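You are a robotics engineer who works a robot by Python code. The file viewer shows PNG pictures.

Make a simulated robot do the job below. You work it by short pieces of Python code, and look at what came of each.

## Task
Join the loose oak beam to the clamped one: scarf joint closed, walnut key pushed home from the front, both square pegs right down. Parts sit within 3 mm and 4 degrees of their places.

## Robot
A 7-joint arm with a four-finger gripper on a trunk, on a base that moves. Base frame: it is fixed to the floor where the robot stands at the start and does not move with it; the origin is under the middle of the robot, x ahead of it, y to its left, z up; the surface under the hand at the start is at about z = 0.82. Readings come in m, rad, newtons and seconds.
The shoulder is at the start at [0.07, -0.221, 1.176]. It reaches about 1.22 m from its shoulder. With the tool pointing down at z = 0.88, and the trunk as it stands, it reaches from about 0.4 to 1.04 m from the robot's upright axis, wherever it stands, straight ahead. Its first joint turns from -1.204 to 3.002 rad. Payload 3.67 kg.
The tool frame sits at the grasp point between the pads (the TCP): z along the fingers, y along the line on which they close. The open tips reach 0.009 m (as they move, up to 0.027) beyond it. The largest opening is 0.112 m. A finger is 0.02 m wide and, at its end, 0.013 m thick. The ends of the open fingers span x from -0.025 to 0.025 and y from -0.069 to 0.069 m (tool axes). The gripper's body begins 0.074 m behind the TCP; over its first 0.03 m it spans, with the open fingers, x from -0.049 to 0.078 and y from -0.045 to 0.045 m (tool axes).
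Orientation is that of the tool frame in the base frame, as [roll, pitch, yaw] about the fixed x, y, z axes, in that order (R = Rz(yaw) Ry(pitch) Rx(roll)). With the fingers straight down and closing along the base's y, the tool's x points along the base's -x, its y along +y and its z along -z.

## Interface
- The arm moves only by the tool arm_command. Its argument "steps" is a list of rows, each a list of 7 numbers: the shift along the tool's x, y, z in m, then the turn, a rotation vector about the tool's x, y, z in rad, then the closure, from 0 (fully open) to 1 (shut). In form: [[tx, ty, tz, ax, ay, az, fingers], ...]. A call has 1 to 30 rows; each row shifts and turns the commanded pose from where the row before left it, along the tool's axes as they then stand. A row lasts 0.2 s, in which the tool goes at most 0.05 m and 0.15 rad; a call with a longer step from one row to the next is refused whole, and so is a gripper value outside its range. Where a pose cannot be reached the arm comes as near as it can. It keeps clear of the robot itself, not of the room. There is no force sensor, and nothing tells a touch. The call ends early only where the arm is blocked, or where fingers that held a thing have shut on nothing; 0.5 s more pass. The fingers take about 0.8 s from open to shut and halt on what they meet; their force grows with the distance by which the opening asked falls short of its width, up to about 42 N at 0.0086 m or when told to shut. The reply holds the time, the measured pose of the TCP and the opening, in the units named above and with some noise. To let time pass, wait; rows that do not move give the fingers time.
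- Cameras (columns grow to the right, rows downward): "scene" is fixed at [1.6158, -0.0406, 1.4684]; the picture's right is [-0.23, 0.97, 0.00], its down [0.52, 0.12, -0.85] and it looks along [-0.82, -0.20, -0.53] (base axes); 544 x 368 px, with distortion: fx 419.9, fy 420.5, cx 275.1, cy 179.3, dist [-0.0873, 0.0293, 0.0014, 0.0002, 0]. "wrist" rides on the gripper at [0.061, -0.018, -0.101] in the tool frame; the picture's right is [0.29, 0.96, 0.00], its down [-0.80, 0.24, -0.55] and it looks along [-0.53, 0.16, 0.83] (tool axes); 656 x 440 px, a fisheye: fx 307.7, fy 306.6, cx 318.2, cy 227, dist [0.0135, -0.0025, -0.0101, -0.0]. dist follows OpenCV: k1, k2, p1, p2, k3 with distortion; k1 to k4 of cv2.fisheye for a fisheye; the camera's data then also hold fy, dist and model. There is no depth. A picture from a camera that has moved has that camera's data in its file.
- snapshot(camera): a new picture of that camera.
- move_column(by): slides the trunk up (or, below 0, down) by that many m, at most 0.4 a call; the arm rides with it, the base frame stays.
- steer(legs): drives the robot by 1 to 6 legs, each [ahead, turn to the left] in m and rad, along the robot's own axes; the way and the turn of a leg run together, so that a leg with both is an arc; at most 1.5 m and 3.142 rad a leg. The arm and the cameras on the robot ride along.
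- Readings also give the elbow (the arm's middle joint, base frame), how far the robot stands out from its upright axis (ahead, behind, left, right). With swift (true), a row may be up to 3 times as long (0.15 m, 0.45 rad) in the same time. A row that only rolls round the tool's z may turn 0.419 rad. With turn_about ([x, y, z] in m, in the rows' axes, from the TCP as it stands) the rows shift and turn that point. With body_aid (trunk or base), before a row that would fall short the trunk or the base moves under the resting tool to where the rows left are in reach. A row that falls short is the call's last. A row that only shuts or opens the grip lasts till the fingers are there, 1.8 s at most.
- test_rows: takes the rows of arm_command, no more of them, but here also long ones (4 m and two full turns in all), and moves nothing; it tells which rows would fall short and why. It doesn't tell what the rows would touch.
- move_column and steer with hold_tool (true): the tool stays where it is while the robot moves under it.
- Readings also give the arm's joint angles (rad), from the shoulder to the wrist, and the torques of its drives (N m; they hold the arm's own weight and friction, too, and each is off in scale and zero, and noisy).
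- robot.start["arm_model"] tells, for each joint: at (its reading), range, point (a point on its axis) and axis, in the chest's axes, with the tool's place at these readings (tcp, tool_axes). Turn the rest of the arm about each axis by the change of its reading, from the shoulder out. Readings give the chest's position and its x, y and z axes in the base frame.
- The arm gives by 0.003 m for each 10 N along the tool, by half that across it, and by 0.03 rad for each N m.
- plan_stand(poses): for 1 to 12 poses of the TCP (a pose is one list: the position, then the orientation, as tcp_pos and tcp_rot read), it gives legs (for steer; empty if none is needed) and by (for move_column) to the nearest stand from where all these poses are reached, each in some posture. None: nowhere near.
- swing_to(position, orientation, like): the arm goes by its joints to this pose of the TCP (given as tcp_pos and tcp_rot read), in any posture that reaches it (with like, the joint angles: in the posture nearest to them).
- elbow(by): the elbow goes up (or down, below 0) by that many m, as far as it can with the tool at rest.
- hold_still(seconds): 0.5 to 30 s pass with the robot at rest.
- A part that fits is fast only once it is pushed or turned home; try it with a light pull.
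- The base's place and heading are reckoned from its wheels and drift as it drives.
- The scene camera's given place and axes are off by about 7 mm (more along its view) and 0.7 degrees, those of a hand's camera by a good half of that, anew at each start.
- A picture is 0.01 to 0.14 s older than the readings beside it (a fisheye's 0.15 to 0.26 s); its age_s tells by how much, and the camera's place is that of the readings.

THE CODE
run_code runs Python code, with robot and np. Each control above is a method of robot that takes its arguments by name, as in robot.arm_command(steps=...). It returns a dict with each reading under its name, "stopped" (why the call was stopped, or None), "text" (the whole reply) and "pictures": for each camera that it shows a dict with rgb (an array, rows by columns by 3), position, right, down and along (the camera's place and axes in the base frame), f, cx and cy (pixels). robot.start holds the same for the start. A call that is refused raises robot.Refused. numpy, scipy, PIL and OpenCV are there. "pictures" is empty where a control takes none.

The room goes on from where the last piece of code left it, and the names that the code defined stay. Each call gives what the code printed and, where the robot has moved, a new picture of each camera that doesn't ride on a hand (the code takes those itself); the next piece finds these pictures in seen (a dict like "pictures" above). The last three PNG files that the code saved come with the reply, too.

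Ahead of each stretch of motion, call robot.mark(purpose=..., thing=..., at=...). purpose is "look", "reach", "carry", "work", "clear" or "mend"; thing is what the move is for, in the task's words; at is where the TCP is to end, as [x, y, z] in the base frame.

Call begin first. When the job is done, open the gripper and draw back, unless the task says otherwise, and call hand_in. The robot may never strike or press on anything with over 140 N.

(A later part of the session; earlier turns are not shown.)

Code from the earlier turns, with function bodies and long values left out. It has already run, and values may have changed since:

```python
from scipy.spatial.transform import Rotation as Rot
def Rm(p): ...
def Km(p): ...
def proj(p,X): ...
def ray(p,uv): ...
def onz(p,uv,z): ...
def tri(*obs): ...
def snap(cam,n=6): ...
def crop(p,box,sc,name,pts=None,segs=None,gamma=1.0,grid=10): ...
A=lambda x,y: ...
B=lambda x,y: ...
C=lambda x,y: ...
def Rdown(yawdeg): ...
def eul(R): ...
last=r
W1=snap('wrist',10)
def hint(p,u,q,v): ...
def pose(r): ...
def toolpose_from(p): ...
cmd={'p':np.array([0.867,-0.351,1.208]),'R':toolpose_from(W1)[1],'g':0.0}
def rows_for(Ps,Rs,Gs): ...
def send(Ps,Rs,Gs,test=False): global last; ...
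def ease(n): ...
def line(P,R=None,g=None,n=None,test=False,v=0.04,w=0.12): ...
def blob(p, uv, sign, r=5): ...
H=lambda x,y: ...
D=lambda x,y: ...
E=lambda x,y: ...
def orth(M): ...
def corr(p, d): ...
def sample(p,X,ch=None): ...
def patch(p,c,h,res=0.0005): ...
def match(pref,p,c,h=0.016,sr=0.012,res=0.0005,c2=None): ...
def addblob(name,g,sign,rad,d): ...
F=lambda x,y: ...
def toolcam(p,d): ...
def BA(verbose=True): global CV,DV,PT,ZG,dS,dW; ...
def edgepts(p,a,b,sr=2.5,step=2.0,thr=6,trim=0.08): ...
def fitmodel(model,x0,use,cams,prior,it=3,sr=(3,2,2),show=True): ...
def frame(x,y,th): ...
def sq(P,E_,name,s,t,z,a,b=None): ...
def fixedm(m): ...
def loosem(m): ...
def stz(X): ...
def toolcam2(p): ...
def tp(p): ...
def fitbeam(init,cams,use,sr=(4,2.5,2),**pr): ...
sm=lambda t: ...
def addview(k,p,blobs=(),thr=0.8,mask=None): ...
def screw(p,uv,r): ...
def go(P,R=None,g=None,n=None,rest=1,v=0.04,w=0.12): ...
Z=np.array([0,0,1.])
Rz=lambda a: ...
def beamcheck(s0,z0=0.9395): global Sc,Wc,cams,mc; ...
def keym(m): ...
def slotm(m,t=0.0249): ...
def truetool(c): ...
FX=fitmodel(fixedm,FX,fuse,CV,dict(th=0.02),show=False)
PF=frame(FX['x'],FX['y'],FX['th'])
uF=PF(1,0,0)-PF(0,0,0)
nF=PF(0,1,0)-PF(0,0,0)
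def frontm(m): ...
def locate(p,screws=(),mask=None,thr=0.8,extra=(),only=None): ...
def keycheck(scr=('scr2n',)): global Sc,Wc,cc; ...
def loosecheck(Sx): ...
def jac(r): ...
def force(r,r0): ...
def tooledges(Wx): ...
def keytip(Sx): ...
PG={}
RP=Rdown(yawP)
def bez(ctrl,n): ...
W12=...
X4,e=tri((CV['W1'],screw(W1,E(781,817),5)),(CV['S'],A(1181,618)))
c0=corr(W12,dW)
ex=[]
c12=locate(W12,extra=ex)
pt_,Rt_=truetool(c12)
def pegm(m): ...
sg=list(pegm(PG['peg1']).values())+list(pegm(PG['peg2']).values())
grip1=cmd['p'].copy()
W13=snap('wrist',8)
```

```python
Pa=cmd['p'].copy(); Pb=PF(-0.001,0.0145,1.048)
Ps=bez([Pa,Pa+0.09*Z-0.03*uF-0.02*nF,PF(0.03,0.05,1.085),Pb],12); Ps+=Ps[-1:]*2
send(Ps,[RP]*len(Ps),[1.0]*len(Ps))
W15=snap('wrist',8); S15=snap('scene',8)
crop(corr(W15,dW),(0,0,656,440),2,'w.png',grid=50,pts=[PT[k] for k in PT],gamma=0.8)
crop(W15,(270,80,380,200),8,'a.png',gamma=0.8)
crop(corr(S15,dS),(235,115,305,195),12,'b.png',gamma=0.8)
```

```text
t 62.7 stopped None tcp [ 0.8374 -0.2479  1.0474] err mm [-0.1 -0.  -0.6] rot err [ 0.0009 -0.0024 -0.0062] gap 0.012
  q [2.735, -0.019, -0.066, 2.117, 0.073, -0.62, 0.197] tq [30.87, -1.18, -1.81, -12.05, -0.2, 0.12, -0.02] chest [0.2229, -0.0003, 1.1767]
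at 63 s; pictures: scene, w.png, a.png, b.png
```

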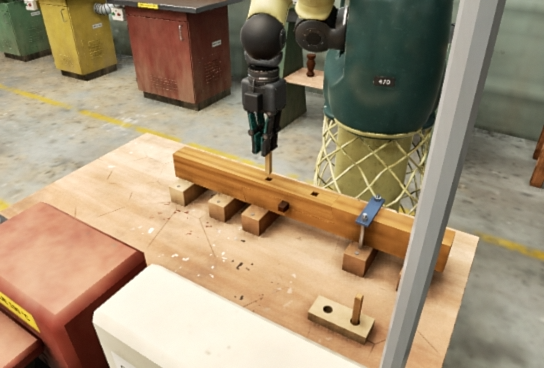

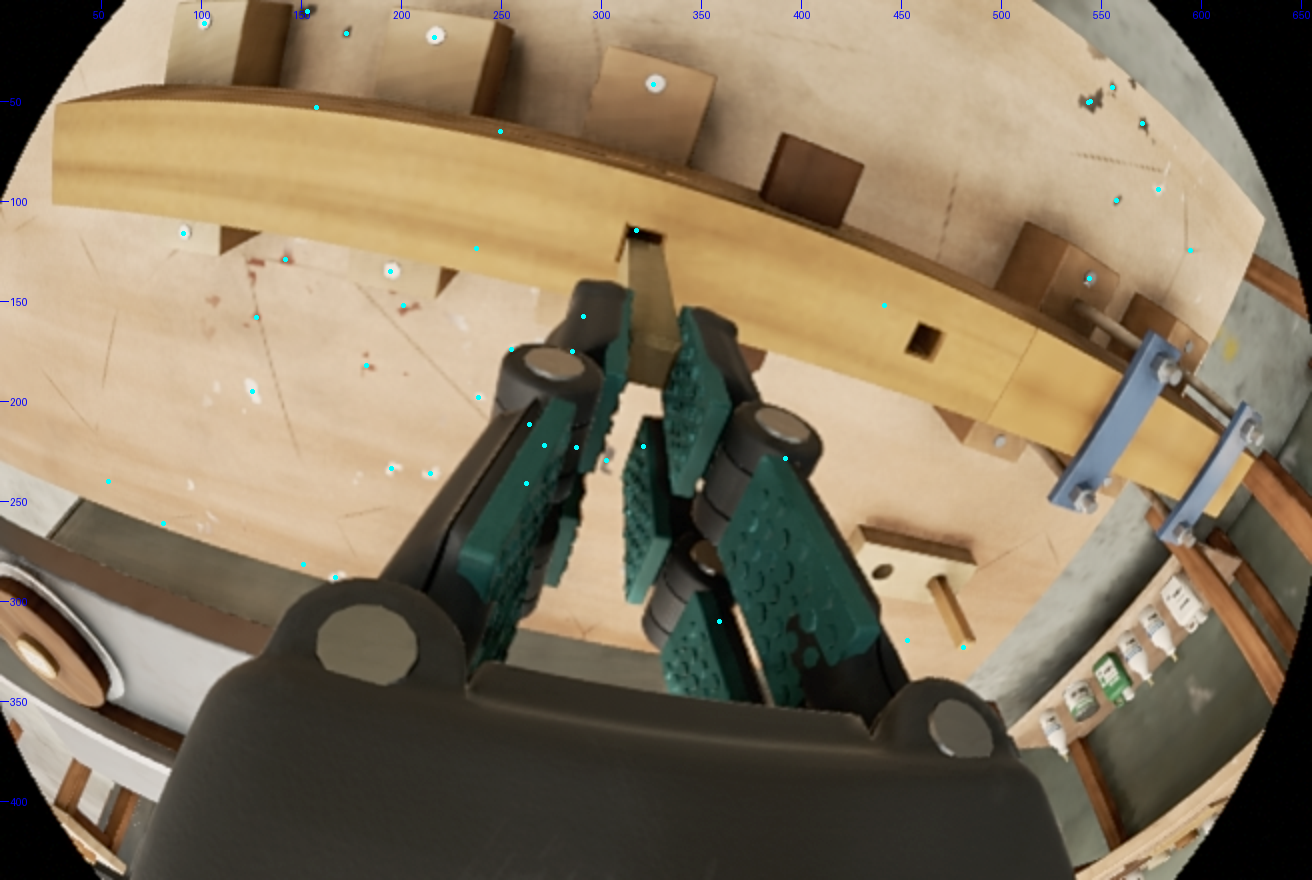

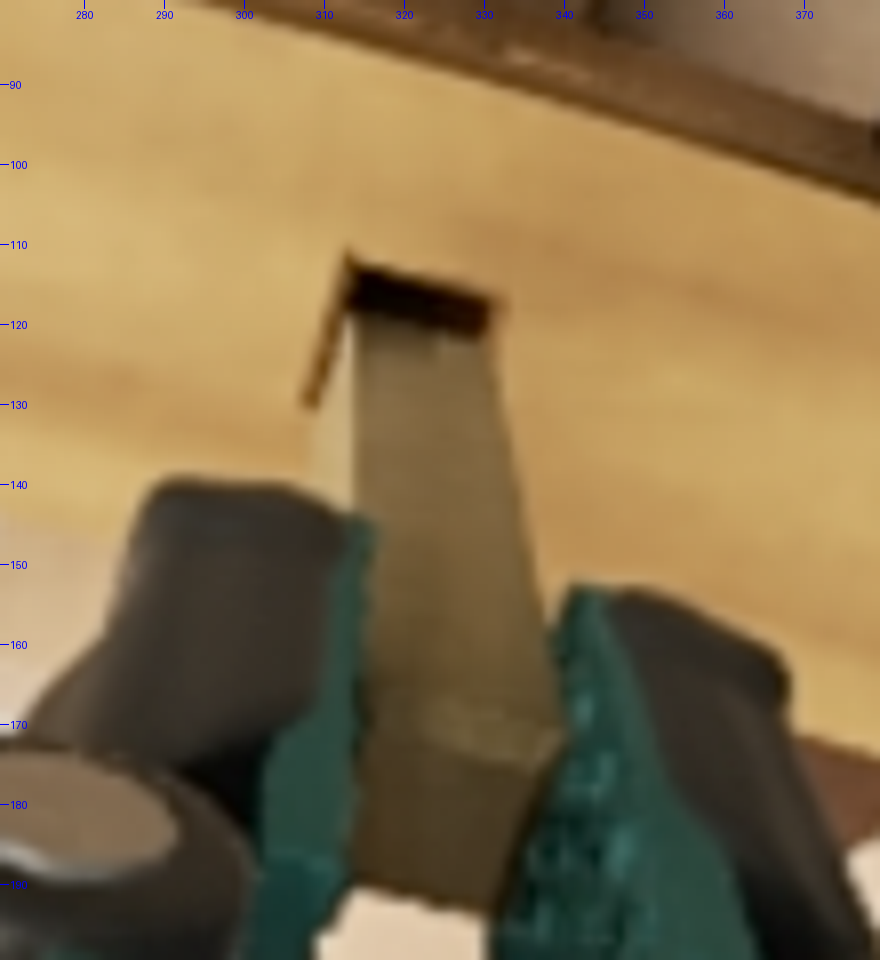

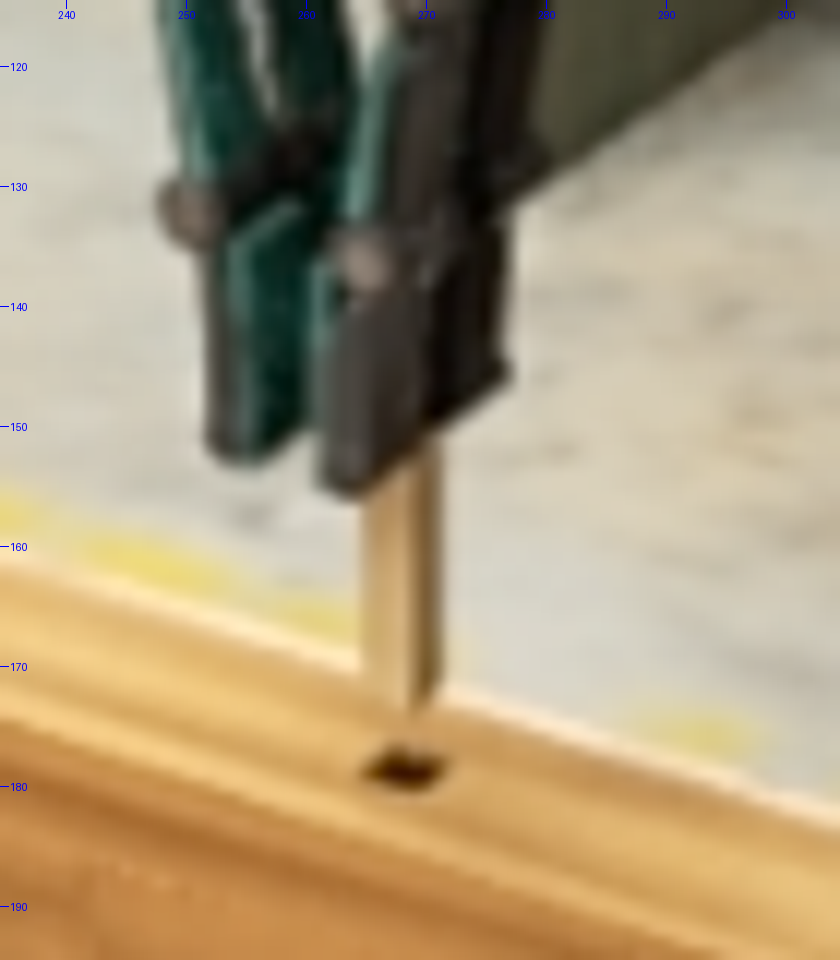

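```python
c15=locate(W15,['scr1','scr2','scr1n','scr2n','scr3n','scr4n'])
pt_,Rt_=truetool(c15); print('true tcp',stz(pt_),'cmd',stz(cmd['p']),Rot.from_matrix(Rt_@cmd['R'].T).as_rotvec())
def topm(m):
    E_={}; z=m['z']
    sq(PF,E_,'a',m['s1'],m['t1'],z,m['hs']); sq(PF,E_,'b',m['s2'],m['t2'],z,m['hs'])
    for nm,g in (('n',-1),('f',1)):
        E_['A'+nm]=(PF(-0.25,m['tA']+g*0.025,z),PF(-0.18,m['tA']+g*0.025,z))
        E_['B'+nm]=(PF(-0.10,m['tB']+g*0.025,z),PF(-0.03,m['tB']+g*0.025,z))
        E_['C'+nm]=(PF(0.09,m['tC']+g*0.025,z),PF(0.165,m['tC']+g*0.025,z))
        E_['D'+nm]=(PF(0.175,m['tD']+g*0.025,z),PF(0.21,m['tD']+g*0.025,z))
    return E_
TM=fitmodel(topm,dict(z=0.939,s1=0,t1=0,s2=0.12,t2=0,hs=0.015,tA=0,tB=0,tC=0,tD=0),{'W':['a0','a3','b0','b1','b2','b3']+[a+b for a in 'ABCD' for b in 'nf']},{'W':c15},{},sr=(1.5,1.2,1.2))
G8=lambda x,y:np.array([270+x/8-.5,80+y/8-.5])
print('mouth corners',[stz(onz(c15,G8(*u),TM['z'])) for u in [(345,243),(507,298),(300,407)]])
for zb in (0.951,0.955,0.959): print(zb,'peg low corners',[stz(onz(c15,G8(*u),zb)) for u in [(354,315),(490,343)]])
top=pt_+Rt_@np.array([0.0155,0,0.009]); q=stz(top)
m=dict(s=q[0],t=q[1],z=q[2],th=FX['th'],ru=0,rn=0,a=0.0118,at=0.009,l0=0.025,l1=0.082)
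def pegm2(m):
    E_=pegm(m); a,b=E_['v3']; E_['v3l']=(a+0.35*(b-a),b); a,b=E_['v2']; E_['v2l']=(a+0.2*(b-a),b); return E_
p1=fitmodel(pegm2,m,{'S':['v1','v3l','v2l'],'W':['t0','t2','v1','v0','b0']},{'S':corr(S15,dS),'W':c15},dict(th=0.01,ru=0.03,rn=0.03,l0=1e-5,l1=0.003,z=0.0007,a=0.0002,at=0.0003),sr=(2.2,1.5,1.2))
E_=pegm(p1); print('peg low centre',stz(np.mean([E_['b%d'%i][0] for i in range(4)],0)))
crop(c15,(270,80,380,200),8,'a.png',gamma=0.8,segs=list(E_.values())+list(topm(TM).values()))
crop(c15,(435,145,490,200),14,'c.png',gamma=0.8,segs=list(topm(TM).values()))
crop(corr(S15,dS),(250,140,290,190),18,'b.png',gamma=0.9,segs=E_.values())
```

```text
locate 19 [-0.001  -0.0002  0.0004 -0.0017  0.0005  0.0006] max err 0.45
true tcp [0.0003 0.0159 1.0477] cmd [-0.001   0.0145  1.048 ] [-0.     -0.0033 -0.0046]
W:a3(9) 0.02/0.15; W:b0(7) -0.22/0.08; W:b1(7) 0.31/0.09; W:b2(7) -0.19/0.09; W:b3(8) 0.18/0.04; W:An(27) 0.01/0.14; W:Af(27) -0.00/0.09; W:Bn(49) 0.01/0.11; W:Bf(45) -0.01/0.22; W:Cn(38) 0.01/0.10; W:Cf(36) -0.00/0.13; W:Dn(13) 0.01/0.07; W:Df(12) 0.00/0.07;
{'z': 0.9387, 's1': 0.0003, 't1': 0.0, 's2': 0.1208, 't2': 0.0005, 'hs': 0.0147, 'tA': 0.001, 'tB': 0.0006, 'tC': 0.0, 'tD': -0.0002}
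mouth corners [array([-0.0073, -0.0074,  0.9387]), array([ 0.0077, -0.0066,  0.9387]), array([-0.0069,  0.0082,  0.9387])]
0.951 peg low corners [array([-0.0055, -0.0042,  0.951 ]), array([ 0.006 , -0.0051,  0.951 ])]
0.955 peg low corners [array([-0.0057, -0.0051,  0.955 ]), array([ 0.0056, -0.006 ,  0.955 ])]
0.959 peg low corners [array([-0.006 , -0.0061,  0.959 ]), array([ 0.0051, -0.0069,  0.959 ])]
S:v1(11) -0.49/0.11; S:v3l(6) -0.09/0.04; S:v2l(9) -0.18/0.14; W:t0(8) 0.01/0.18; W:t2(10) 0.03/0.32; W:v1(15) -0.10/0.19; W:v0(14) -0.00/0.05; W:b0(7) -0.00/0.17;
{'s': 0.0002, 't': 0.0003, 'z': 1.0381, 'th': 0.3212, 'ru': -0.0103, 'rn': -0.0007, 'a': 0.0119, 'at': 0.009, 'l0': 0.025, 'l1': 0.0865}
peg low centre [0.0002 0.0011 0.9516]
at 63 s; pictures: a.png, c.png, b.png
```

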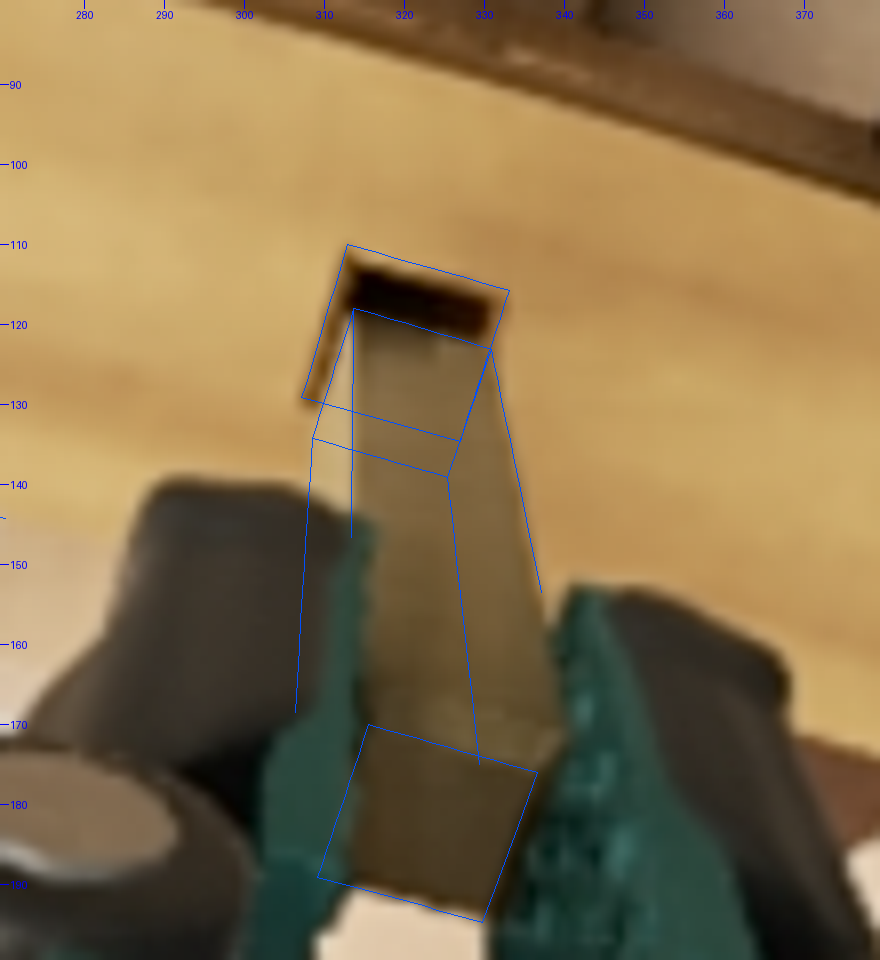

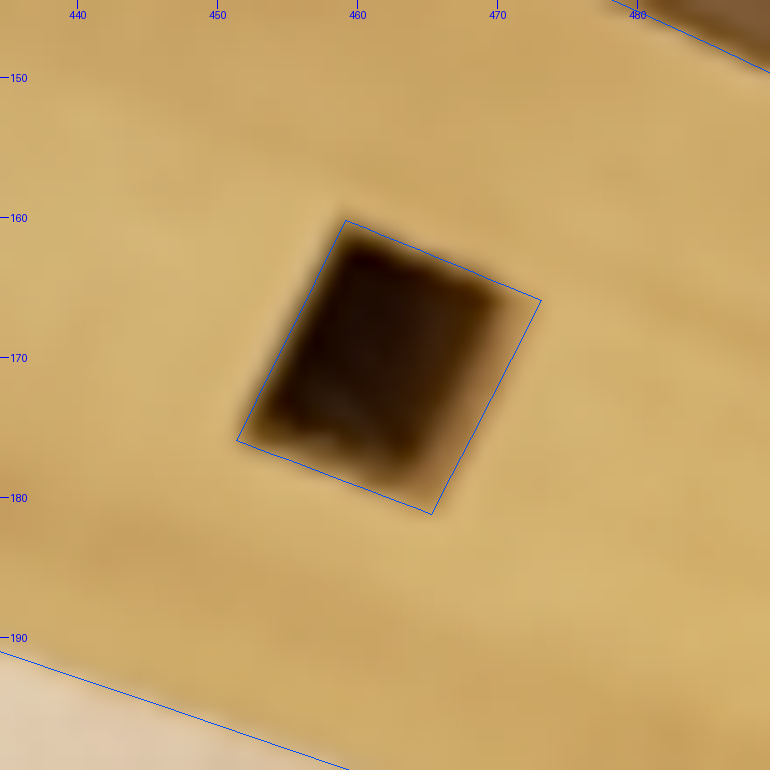

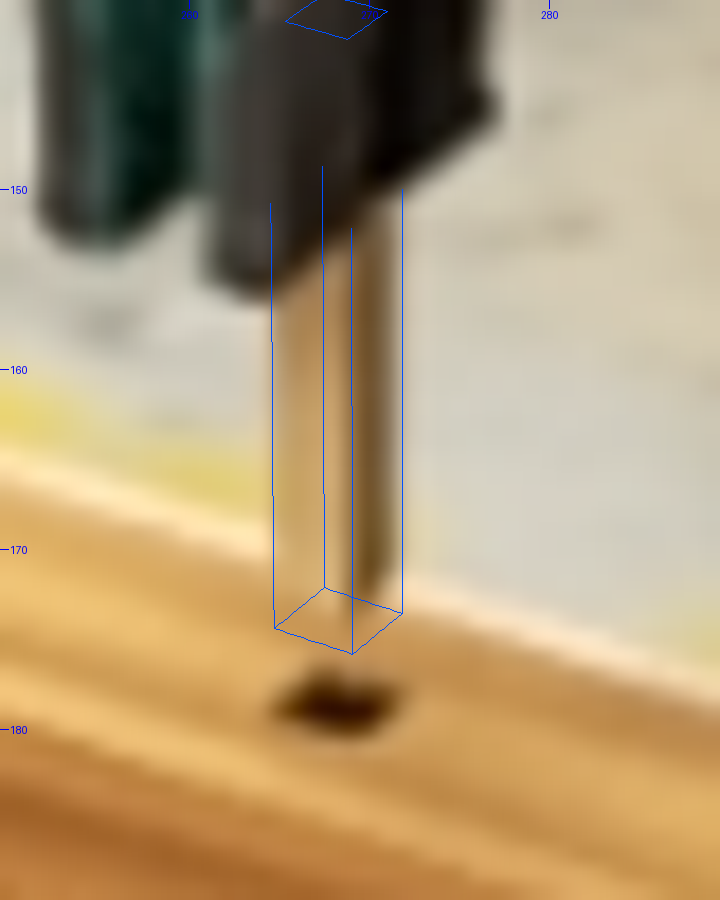

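```python
free=last; P0=cmd['p'].copy(); d=0.0006*uF+0.0002*nF; RP2=Rz(0.005)@RP
Ps=[P0+d*a-z*Z for a,z in [(0.6,0.003),(1,0.008),(1,0.012),(1,0.016),(1,0.020),(1,0.025),(1,0.029),(1,0.029)]]
send(Ps,[RP2]*len(Ps),[1.0]*len(Ps))
def pegcheck(box=(235,115,305,215),scr=('scr2n','scr3n')):
    global Wc,Sc,cc
    print('force',force(last,free))
    Wc=snap('wrist',8); Sc=snap('scene',8); cc=locate(Wc,scr)
    print('true tcp',stz(truetool(cc)[0]),'cmd',stz(cmd['p'])); loosecheck(Sc)
    crop(Wc,(270,80,380,200),8,'a.png',gamma=0.8)
    crop(corr(Sc,dS),box,9,'b.png',gamma=0.9)
pegcheck()
```

```text
t 64.4 stopped None tcp [ 0.8396 -0.2474  1.0191] err mm [ 1.7 -0.   0.1] rot err [ 0.0012 -0.0014 -0.0012] gap 0.012
  q [2.686, -0.014, -0.063, 2.124, 0.072, -0.562, 0.192] tq [33.37, -0.39, -1.65, -11.17, -0.16, 0.18, -0.06] chest [0.2232, -0.0004, 1.1767]
force [ 0.3 -0.   0.5]
locate 15 [-0.0003  0.0023 -0.0018 -0.0009  0.0005 -0.0006] max err 0.28
true tcp [0.0008 0.0159 1.021 ] cmd [-0.0004  0.0147  1.019 ]
loose beam [0.001  0.0009 0.9389] -0.0004
at 64 s; pictures: scene, a.png, b.png
```

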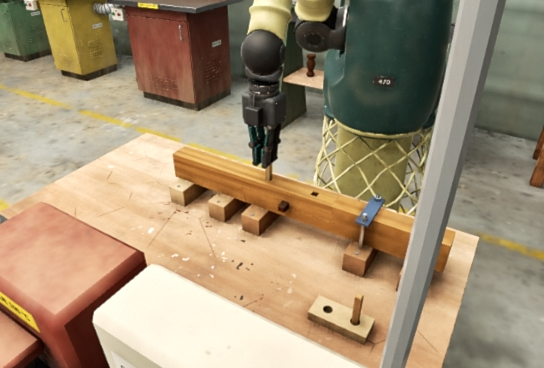

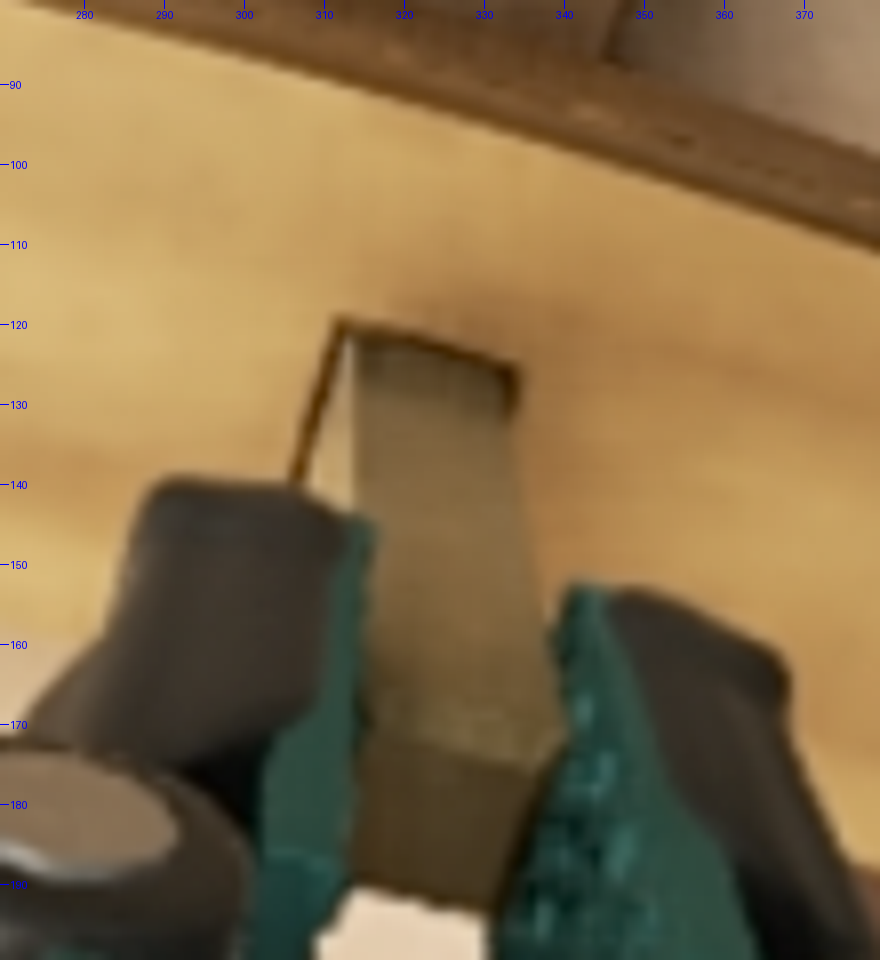

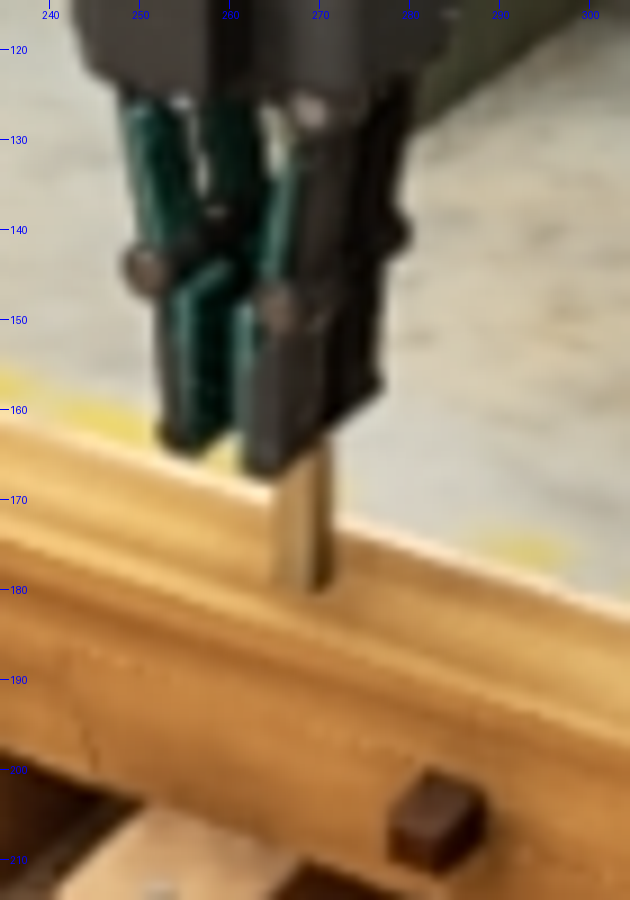

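```python
robot.mark(purpose='work',thing='first square peg',at=[float(v) for v in PF(0,0.015,0.968)])
free=last
go(cmd['p']-0.033*Z,n=7,rest=1)
pegcheck()
```

```text
t 66.1 stopped None tcp [ 0.8379 -0.2485  0.9847] err mm [ 0.  -1.1 -1.3] rot err [ 0.0012 -0.0014 -0.0012] gap 0.012
  q [2.628, -0.009, -0.059, 2.133, 0.075, -0.497, 0.19] tq [34.65, -0.73, -1.6, -10.51, -0.13, 0.21, -0.08] chest [0.2232, -0.0004, 1.1767]
force [ 0.2 -0.   0. ]
locate 12 [ 0.0003  0.0015 -0.0017 -0.0004  0.0017 -0.0011] max err 0.25
true tcp [0.0009 0.0155 0.9873] cmd [-0.0004  0.0147  0.986 ]
loose beam [0.0011 0.0007 0.9389] -0.0028
at 66 s; pictures: scene, a.png, b.png
```

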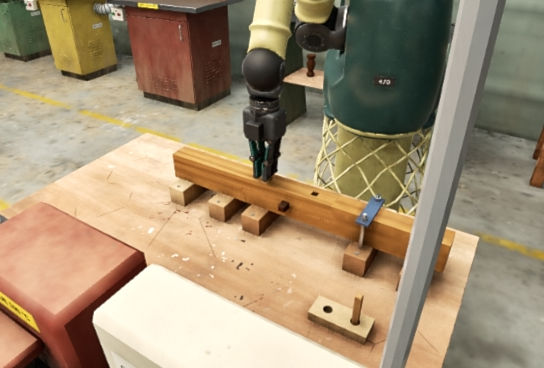

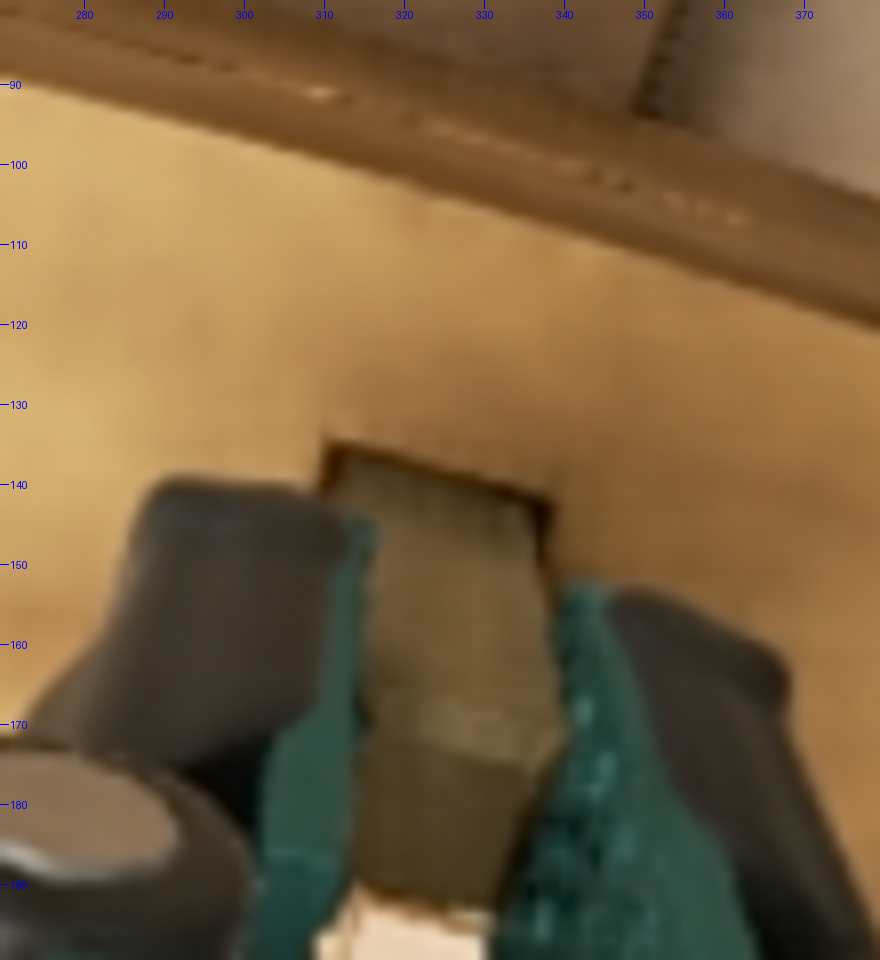

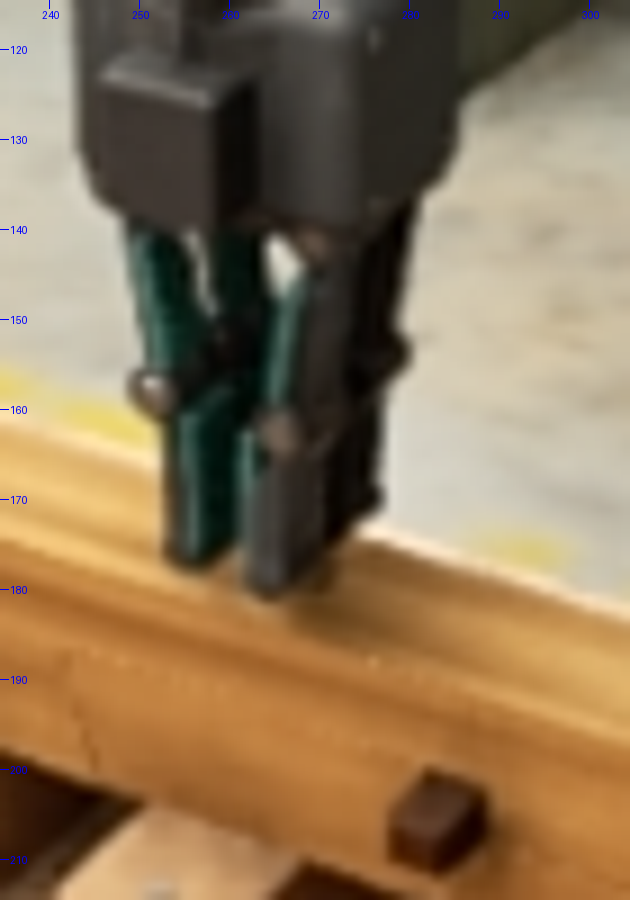

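```python
free=last
go(cmd['p']-0.019*Z,n=5,rest=2)
pegcheck()
```

```text
t 67.6 stopped None tcp [ 0.8387 -0.2472  0.9716] err mm [0.8 0.2 4.6] rot err [-0.0003  0.0011 -0.0012] gap 0.012
  q [2.601, -0.007, -0.058, 2.131, 0.075, -0.476, 0.188] tq [28.79, -0.12, -1.1, -7.05, -0.09, 0.48, -0.08] chest [0.2203, 0.0014, 1.1759]
force [  0.5   0.8 -13.5]
locate 9 [ 0.0001  0.0003 -0.0001 -0.0002  0.0015  0.002 ] max err 0.25
true tcp [0.001  0.0159 0.9711] cmd [-0.0004  0.0147  0.967 ]
loose beam [0.0011 0.0006 0.9389] -0.0029
at 68 s; pictures: scene, a.png, b.png
```

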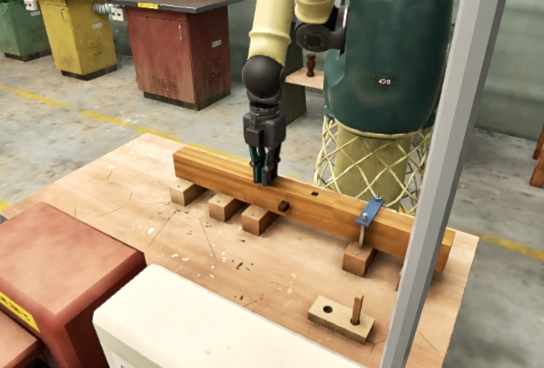

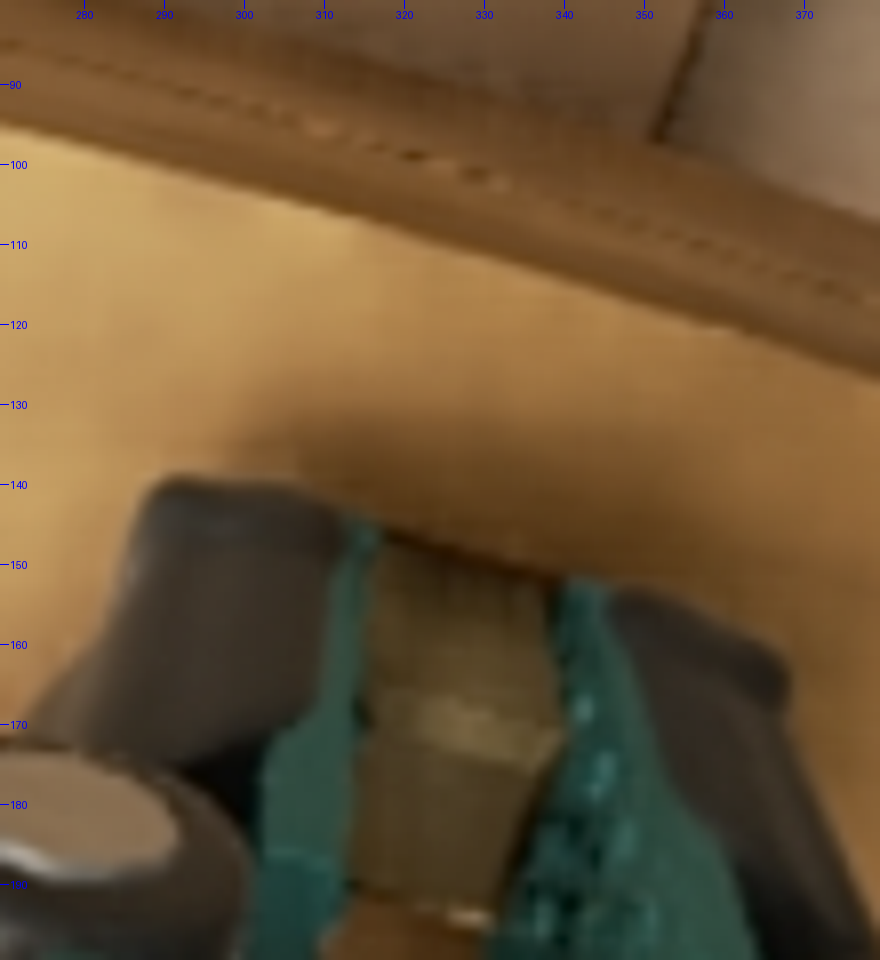

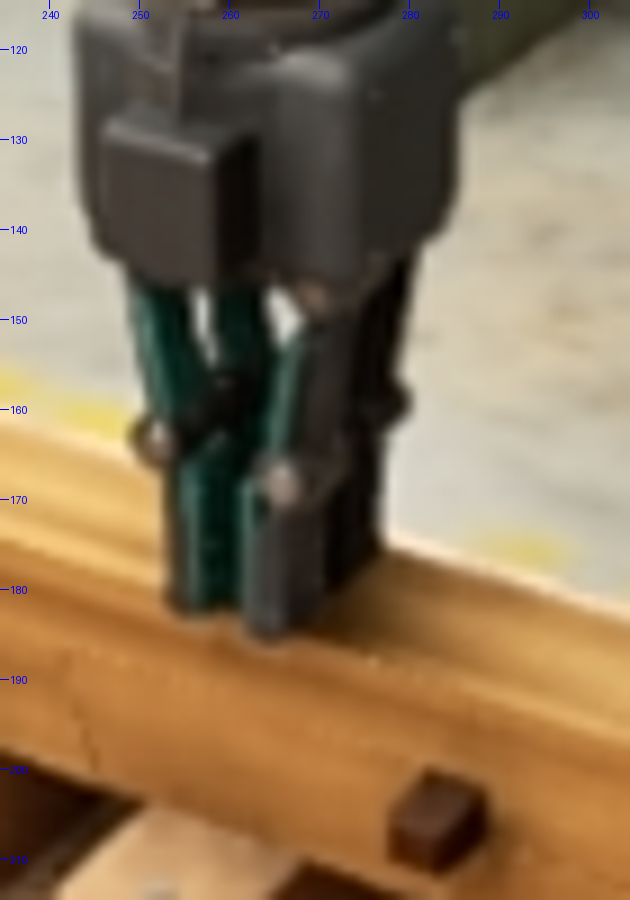

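```python
go(cmd['p']-0.004*Z,n=2,rest=1)
pegcheck()
crop(corr(Sc,dS),(300,272,385,350),8,'c.png',segs=pegm(PG['peg2']).values())
```

```text
t 68.3 stopped None tcp [ 0.8388 -0.2473  0.9715] err mm [0.9 0.1 8.5] rot err [-0.0016  0.0036 -0.0012] gap 0.012
  q [2.599, -0.005, -0.058, 2.128, 0.075, -0.478, 0.188] tq [23.23, -1.39, -1.0, -4.88, -0.06, 0.39, -0.01] chest [0.2198, 0.0014, 1.1761]
force [  0.7   0.4 -22.4]
locate 9 [ 0.0004  0.0001 -0.0001 -0.0012 -0.0003  0.0001] max err 0.23
true tcp [0.0011 0.0159 0.971 ] cmd [-0.0004  0.0147  0.963 ]
loose beam [0.0011 0.0006 0.9389] -0.0029
at 68 s; pictures: scene, a.png, b.png, c.png
```

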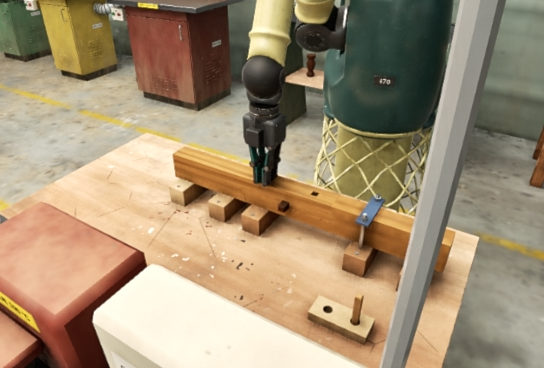

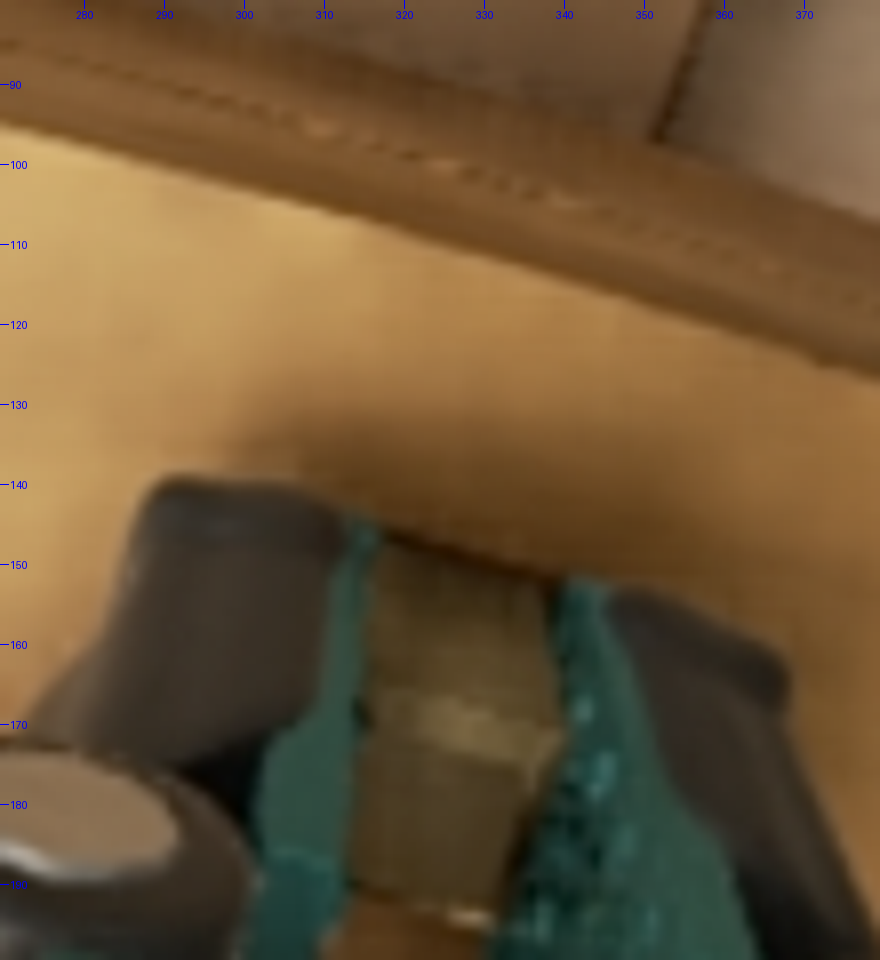

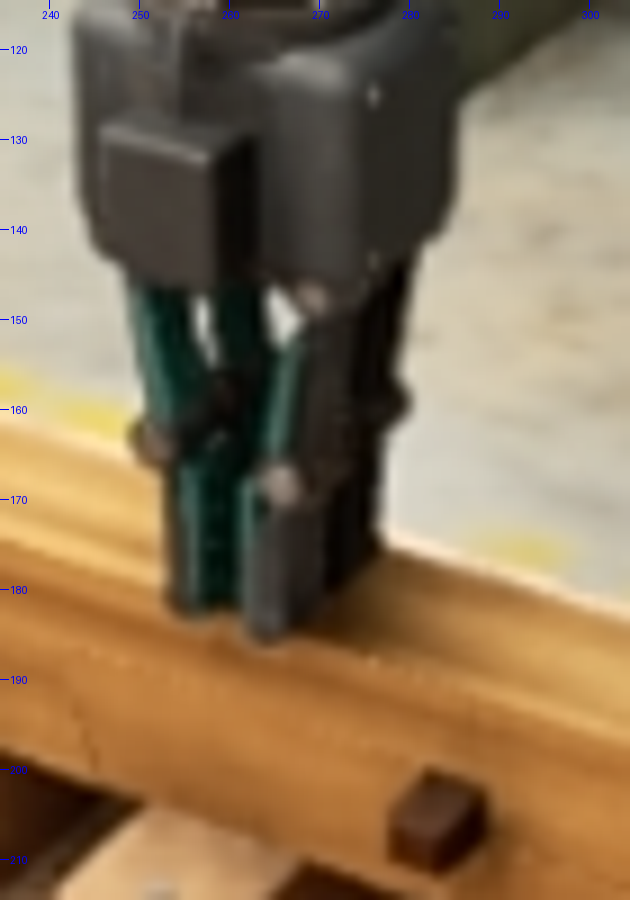

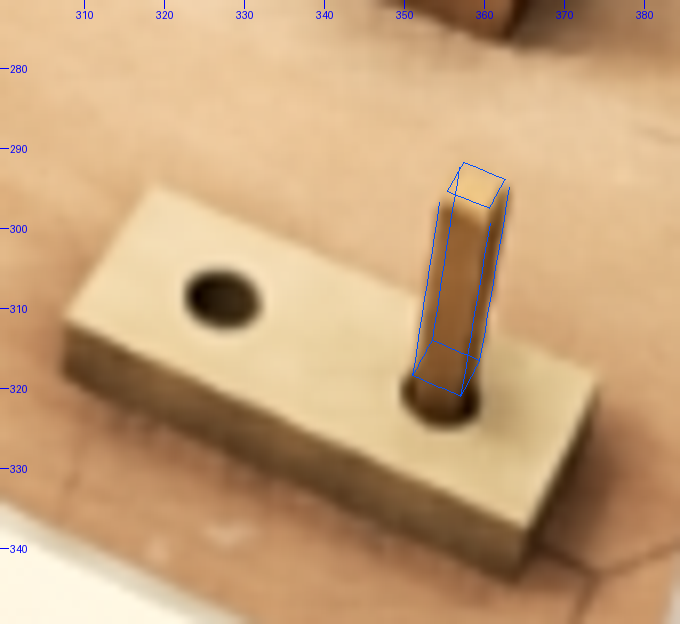

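```python
hole1cmd=cmd['p'].copy()
robot.mark(purpose='clear',thing='first square peg',at=[float(v) for v in PF(0,0.015,1.01)])
Pa=cmd['p']+0.007*Z
send([Pa,Pa],[cmd['R']]*2,[1.0,0.68])
grip2=grip1+0.0548*uF
Pb=grip2+0.0257*Z
Ps=bez([Pa,Pa+0.06*Z,PF(0.03,0.08,1.05),PF(0.24,0.19,1.02),Pb+0.05*Z,Pb],15)
print(np.array([stz(p) for p in Ps])[:6])
Ps+=Ps[-1:]*2
robot.mark(purpose='reach',thing='second square peg',at=[float(v) for v in grip2])
send(Ps,[RP2]*len(Ps),[0.68]*len(Ps))
W16=snap('wrist',8); S16=snap('scene',8); loosecheck(S16); keytip(S16)
c0=corr(W16,dW); ex2=[]
for X,u in ex:
    v,m_=match(c12,c0,onz(c12,u,ZG['table']),sr=0.005,h=0.014)
    if m_>0.85: ex2.append((X,v))
X=onz(c12,H(1027,240),ZG['table']); v,m_=match(c12,c0,X,sr=0.005,h=0.02)
if m_>0.8: ex2.append((X,v))
c16=locate(W16,extra=ex2)
pt_,Rt_=truetool(c16); print('true tcp',stz(pt_),'cmd',stz(cmd['p']))
g=PG['peg2']; print('top in tool',Rt_.T@(PF(g['s'],g['t'],g['z'])-pt_))
crop(c16,(250,80,410,200),6,'a.png',segs=pegm(g).values())
crop(corr(S16,dS),(220,150,400,350),5,'b.png',gamma=0.8)
```

```text
t 69.1 stopped None tcp [ 0.8379 -0.2466  0.9698] err mm [ 0.   0.8 -0.2] rot err [ 0.0025 -0.0008 -0.0012] gap 0.0361
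  q [2.601, -0.005, -0.058, 2.133, 0.075, -0.469, 0.188] tq [34.18, -1.41, -1.48, -9.59, -0.19, 0.25, -0.04] chest [0.2207, 0.001, 1.1757]
[[0.0001 0.0157 0.9811]
 [0.0047 0.022  0.9976]
 [0.0181 0.0363 1.0123]
 [0.0392 0.0552 1.0212]
 [0.0656 0.0759 1.0255]
 [0.0954 0.0971 1.0263]]
t 72.8 stopped None tcp [ 1.1208 -0.0158  0.9442] err mm [ 1.  -1.3 -0.8] rot err [ 0.0025 -0.0008 -0.0012] gap 0.0361
  q [2.175, -0.246, 0.073, 1.246, 0.098, -0.911, 0.487] tq [52.03, 8.14, -2.11, -14.77, -0.1, 0.2, -0.08] chest [0.2216, -0.0004, 1.1755]
loose beam [0.0011 0.0008 0.9389] -0.0023
{'t': 0.0484, 't2': 0.0479}
locate 5 [-0.001  -0.0001  0.0002 -0.0002 -0.0012  0.0002] max err 0.39
true tcp [0.3062 0.2147 0.9449] cmd [0.3068 0.213  0.945 ]
top in tool [0.0155 0.     0.0347]
at 73 s; pictures: scene, a.png, b.png
```

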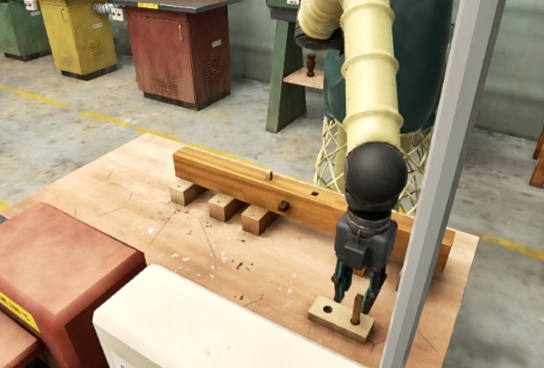

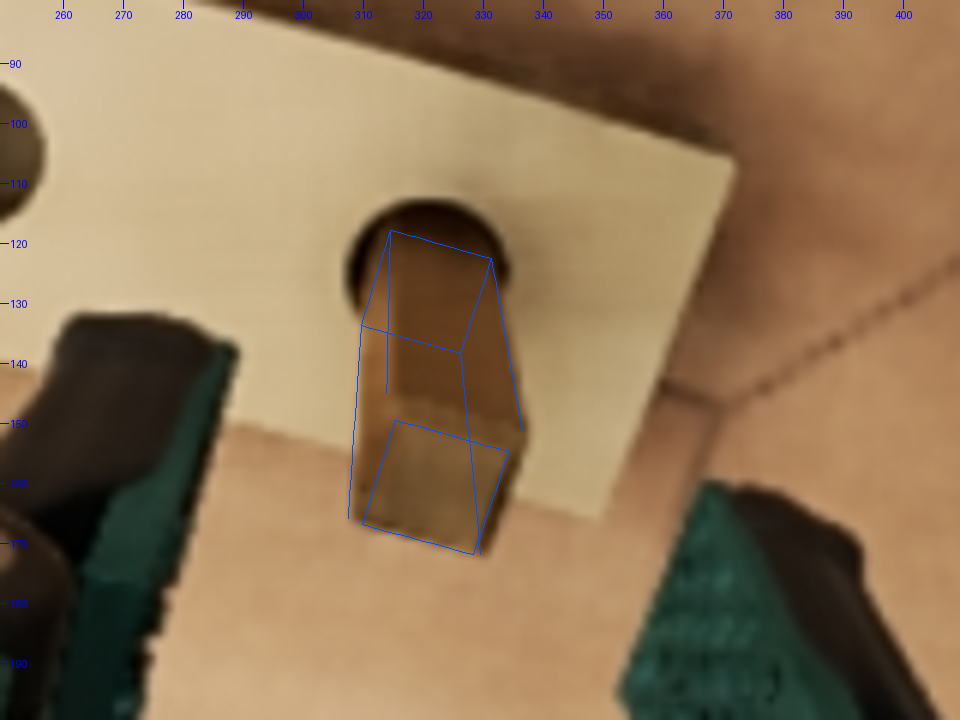

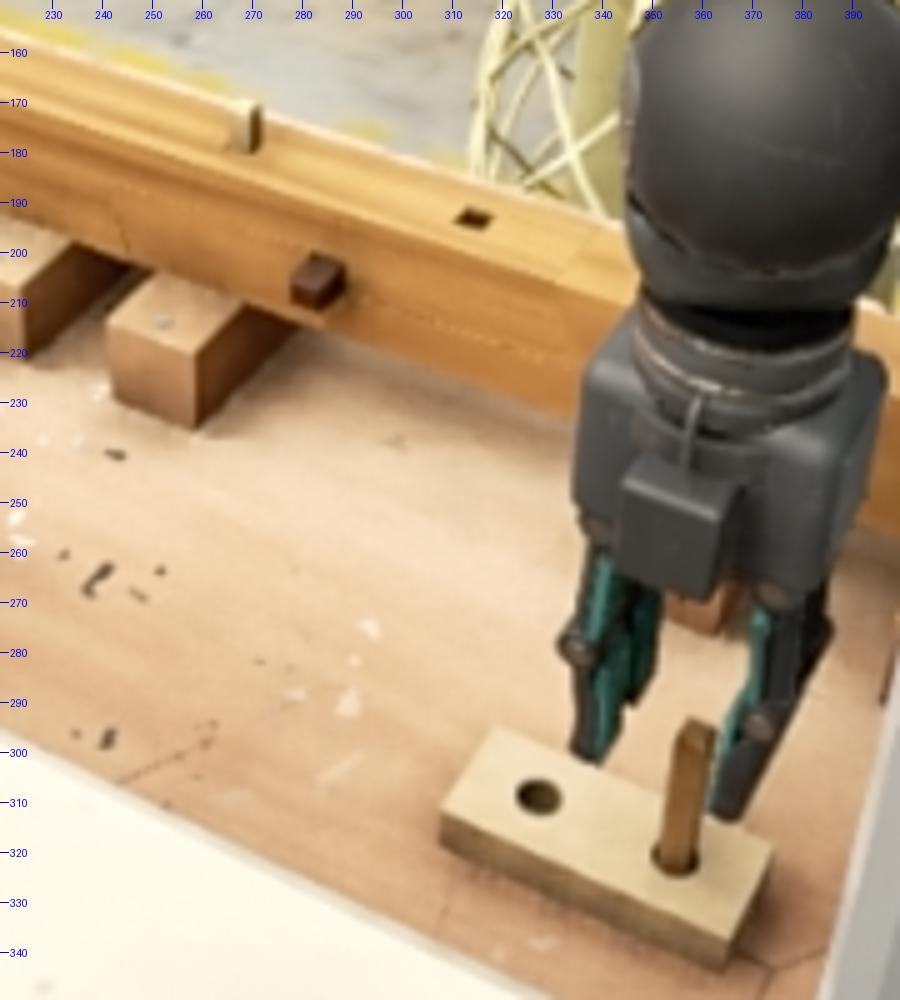

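```python
go(cmd['p']+0.0003*uF-0.0257*Z,g=0.78,n=3,rest=0)
send([cmd['p']],[cmd['R']],[1.0])
if 0.008<last['finger_gap']<0.014:
    robot.mark(purpose='carry',thing='second square peg',at=[float(v) for v in PF(0.12,0.015,0.971)])
    Pa=cmd['p'].copy(); Pb=hole1cmd+0.1197*uF-0.0003*nF; Pb[2]=1.043
    Ps=bez([Pa,Pa+0.06*Z,Pa+0.13*Z,PF(0.21,0.16,1.09),PF(0.13,0.03,1.09),Pb],13)
    print(np.array([stz(p) for p in Ps]))
    Ps+=Ps[-1:]*2
    send(Ps,[RP2]*len(Ps),[1.0]*len(Ps))
    W17=snap('wrist',8); S17=snap('scene',8)
    c17=locate(W17,['scr2','scr3','scr2n','scr3n','scr4n'])
    pt_,Rt_=truetool(c17); print('true tcp',stz(pt_),'cmd',stz(cmd['p']),Rot.from_matrix(Rt_@cmd['R'].T).as_rotvec())
    crop(c17,(0,0,656,440),2,'w.png',grid=50,gamma=0.8)
    crop(W17,(270,80,380,200),8,'a.png',gamma=0.8)
    crop(corr(S17,dS),(280,130,350,210),12,'b.png',gamma=0.8)
```

```text
t 74.0 stopped None tcp [ 1.1201 -0.014   0.9203] err mm [0.2 0.3 1. ] rot err [ 0.0025 -0.0008 -0.0012] gap 0.0243
  q [2.143, -0.25, 0.07, 1.243, 0.098, -0.883, 0.489] tq [51.33, 8.38, -2.77, -14.6, -0.23, 0.18, -0.08] chest [0.2212, -0.0002, 1.1756]
t 74.6 stopped None tcp [ 1.1223 -0.0159  0.9198] err mm [ 2.4 -1.6  0.5] rot err [ 0.0025 -0.0008 -0.0012] gap 0.012
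  q [2.142, -0.248, 0.07, 1.241, 0.098, -0.883, 0.489] tq [52.02, 8.02, -2.53, -14.57, -0.17, 0.29, -0.06] chest [0.2213, -0.0003, 1.1756]
[[0.3071 0.213  0.9312]
 [0.3061 0.2124 0.9516]
 [0.3015 0.2095 0.9782]
 [0.2897 0.201  1.0073]
 [0.2697 0.1851 1.0331]
 [0.2446 0.1629 1.0524]
 [0.2178 0.1367 1.0651]
 [0.1918 0.1088 1.0719]
 [0.1682 0.0811 1.0735]
 [0.1482 0.0556 1.0705]
 [0.1328 0.0344 1.0632]
 [0.1231 0.0201 1.0527]
 [0.1193 0.0144 1.043 ]]
t 77.7 stopped None tcp [ 0.8741 -0.1333  1.0428] err mm [ 0.3 -0.1 -0.2] rot err [ 0.0025 -0.0008 -0.0012] gap 0.012
  q [2.683, -0.113, 0.103, 2.014, 0.091, -0.658, 0.374] tq [34.2, 5.41, -2.4, -12.71, -0.21, 0.1, -0.01] chest [0.2211, -0.0003, 1.1756]
locate 24 [-0.0009  0.001   0.0015 -0.0006  0.002   0.0001] max err 0.35
true tcp [0.121  0.0163 1.043 ] cmd [0.1193 0.0144 1.043 ] [ 0.002  -0.0026 -0.0002]
at 78 s; pictures: scene, w.png, a.png, b.png
```

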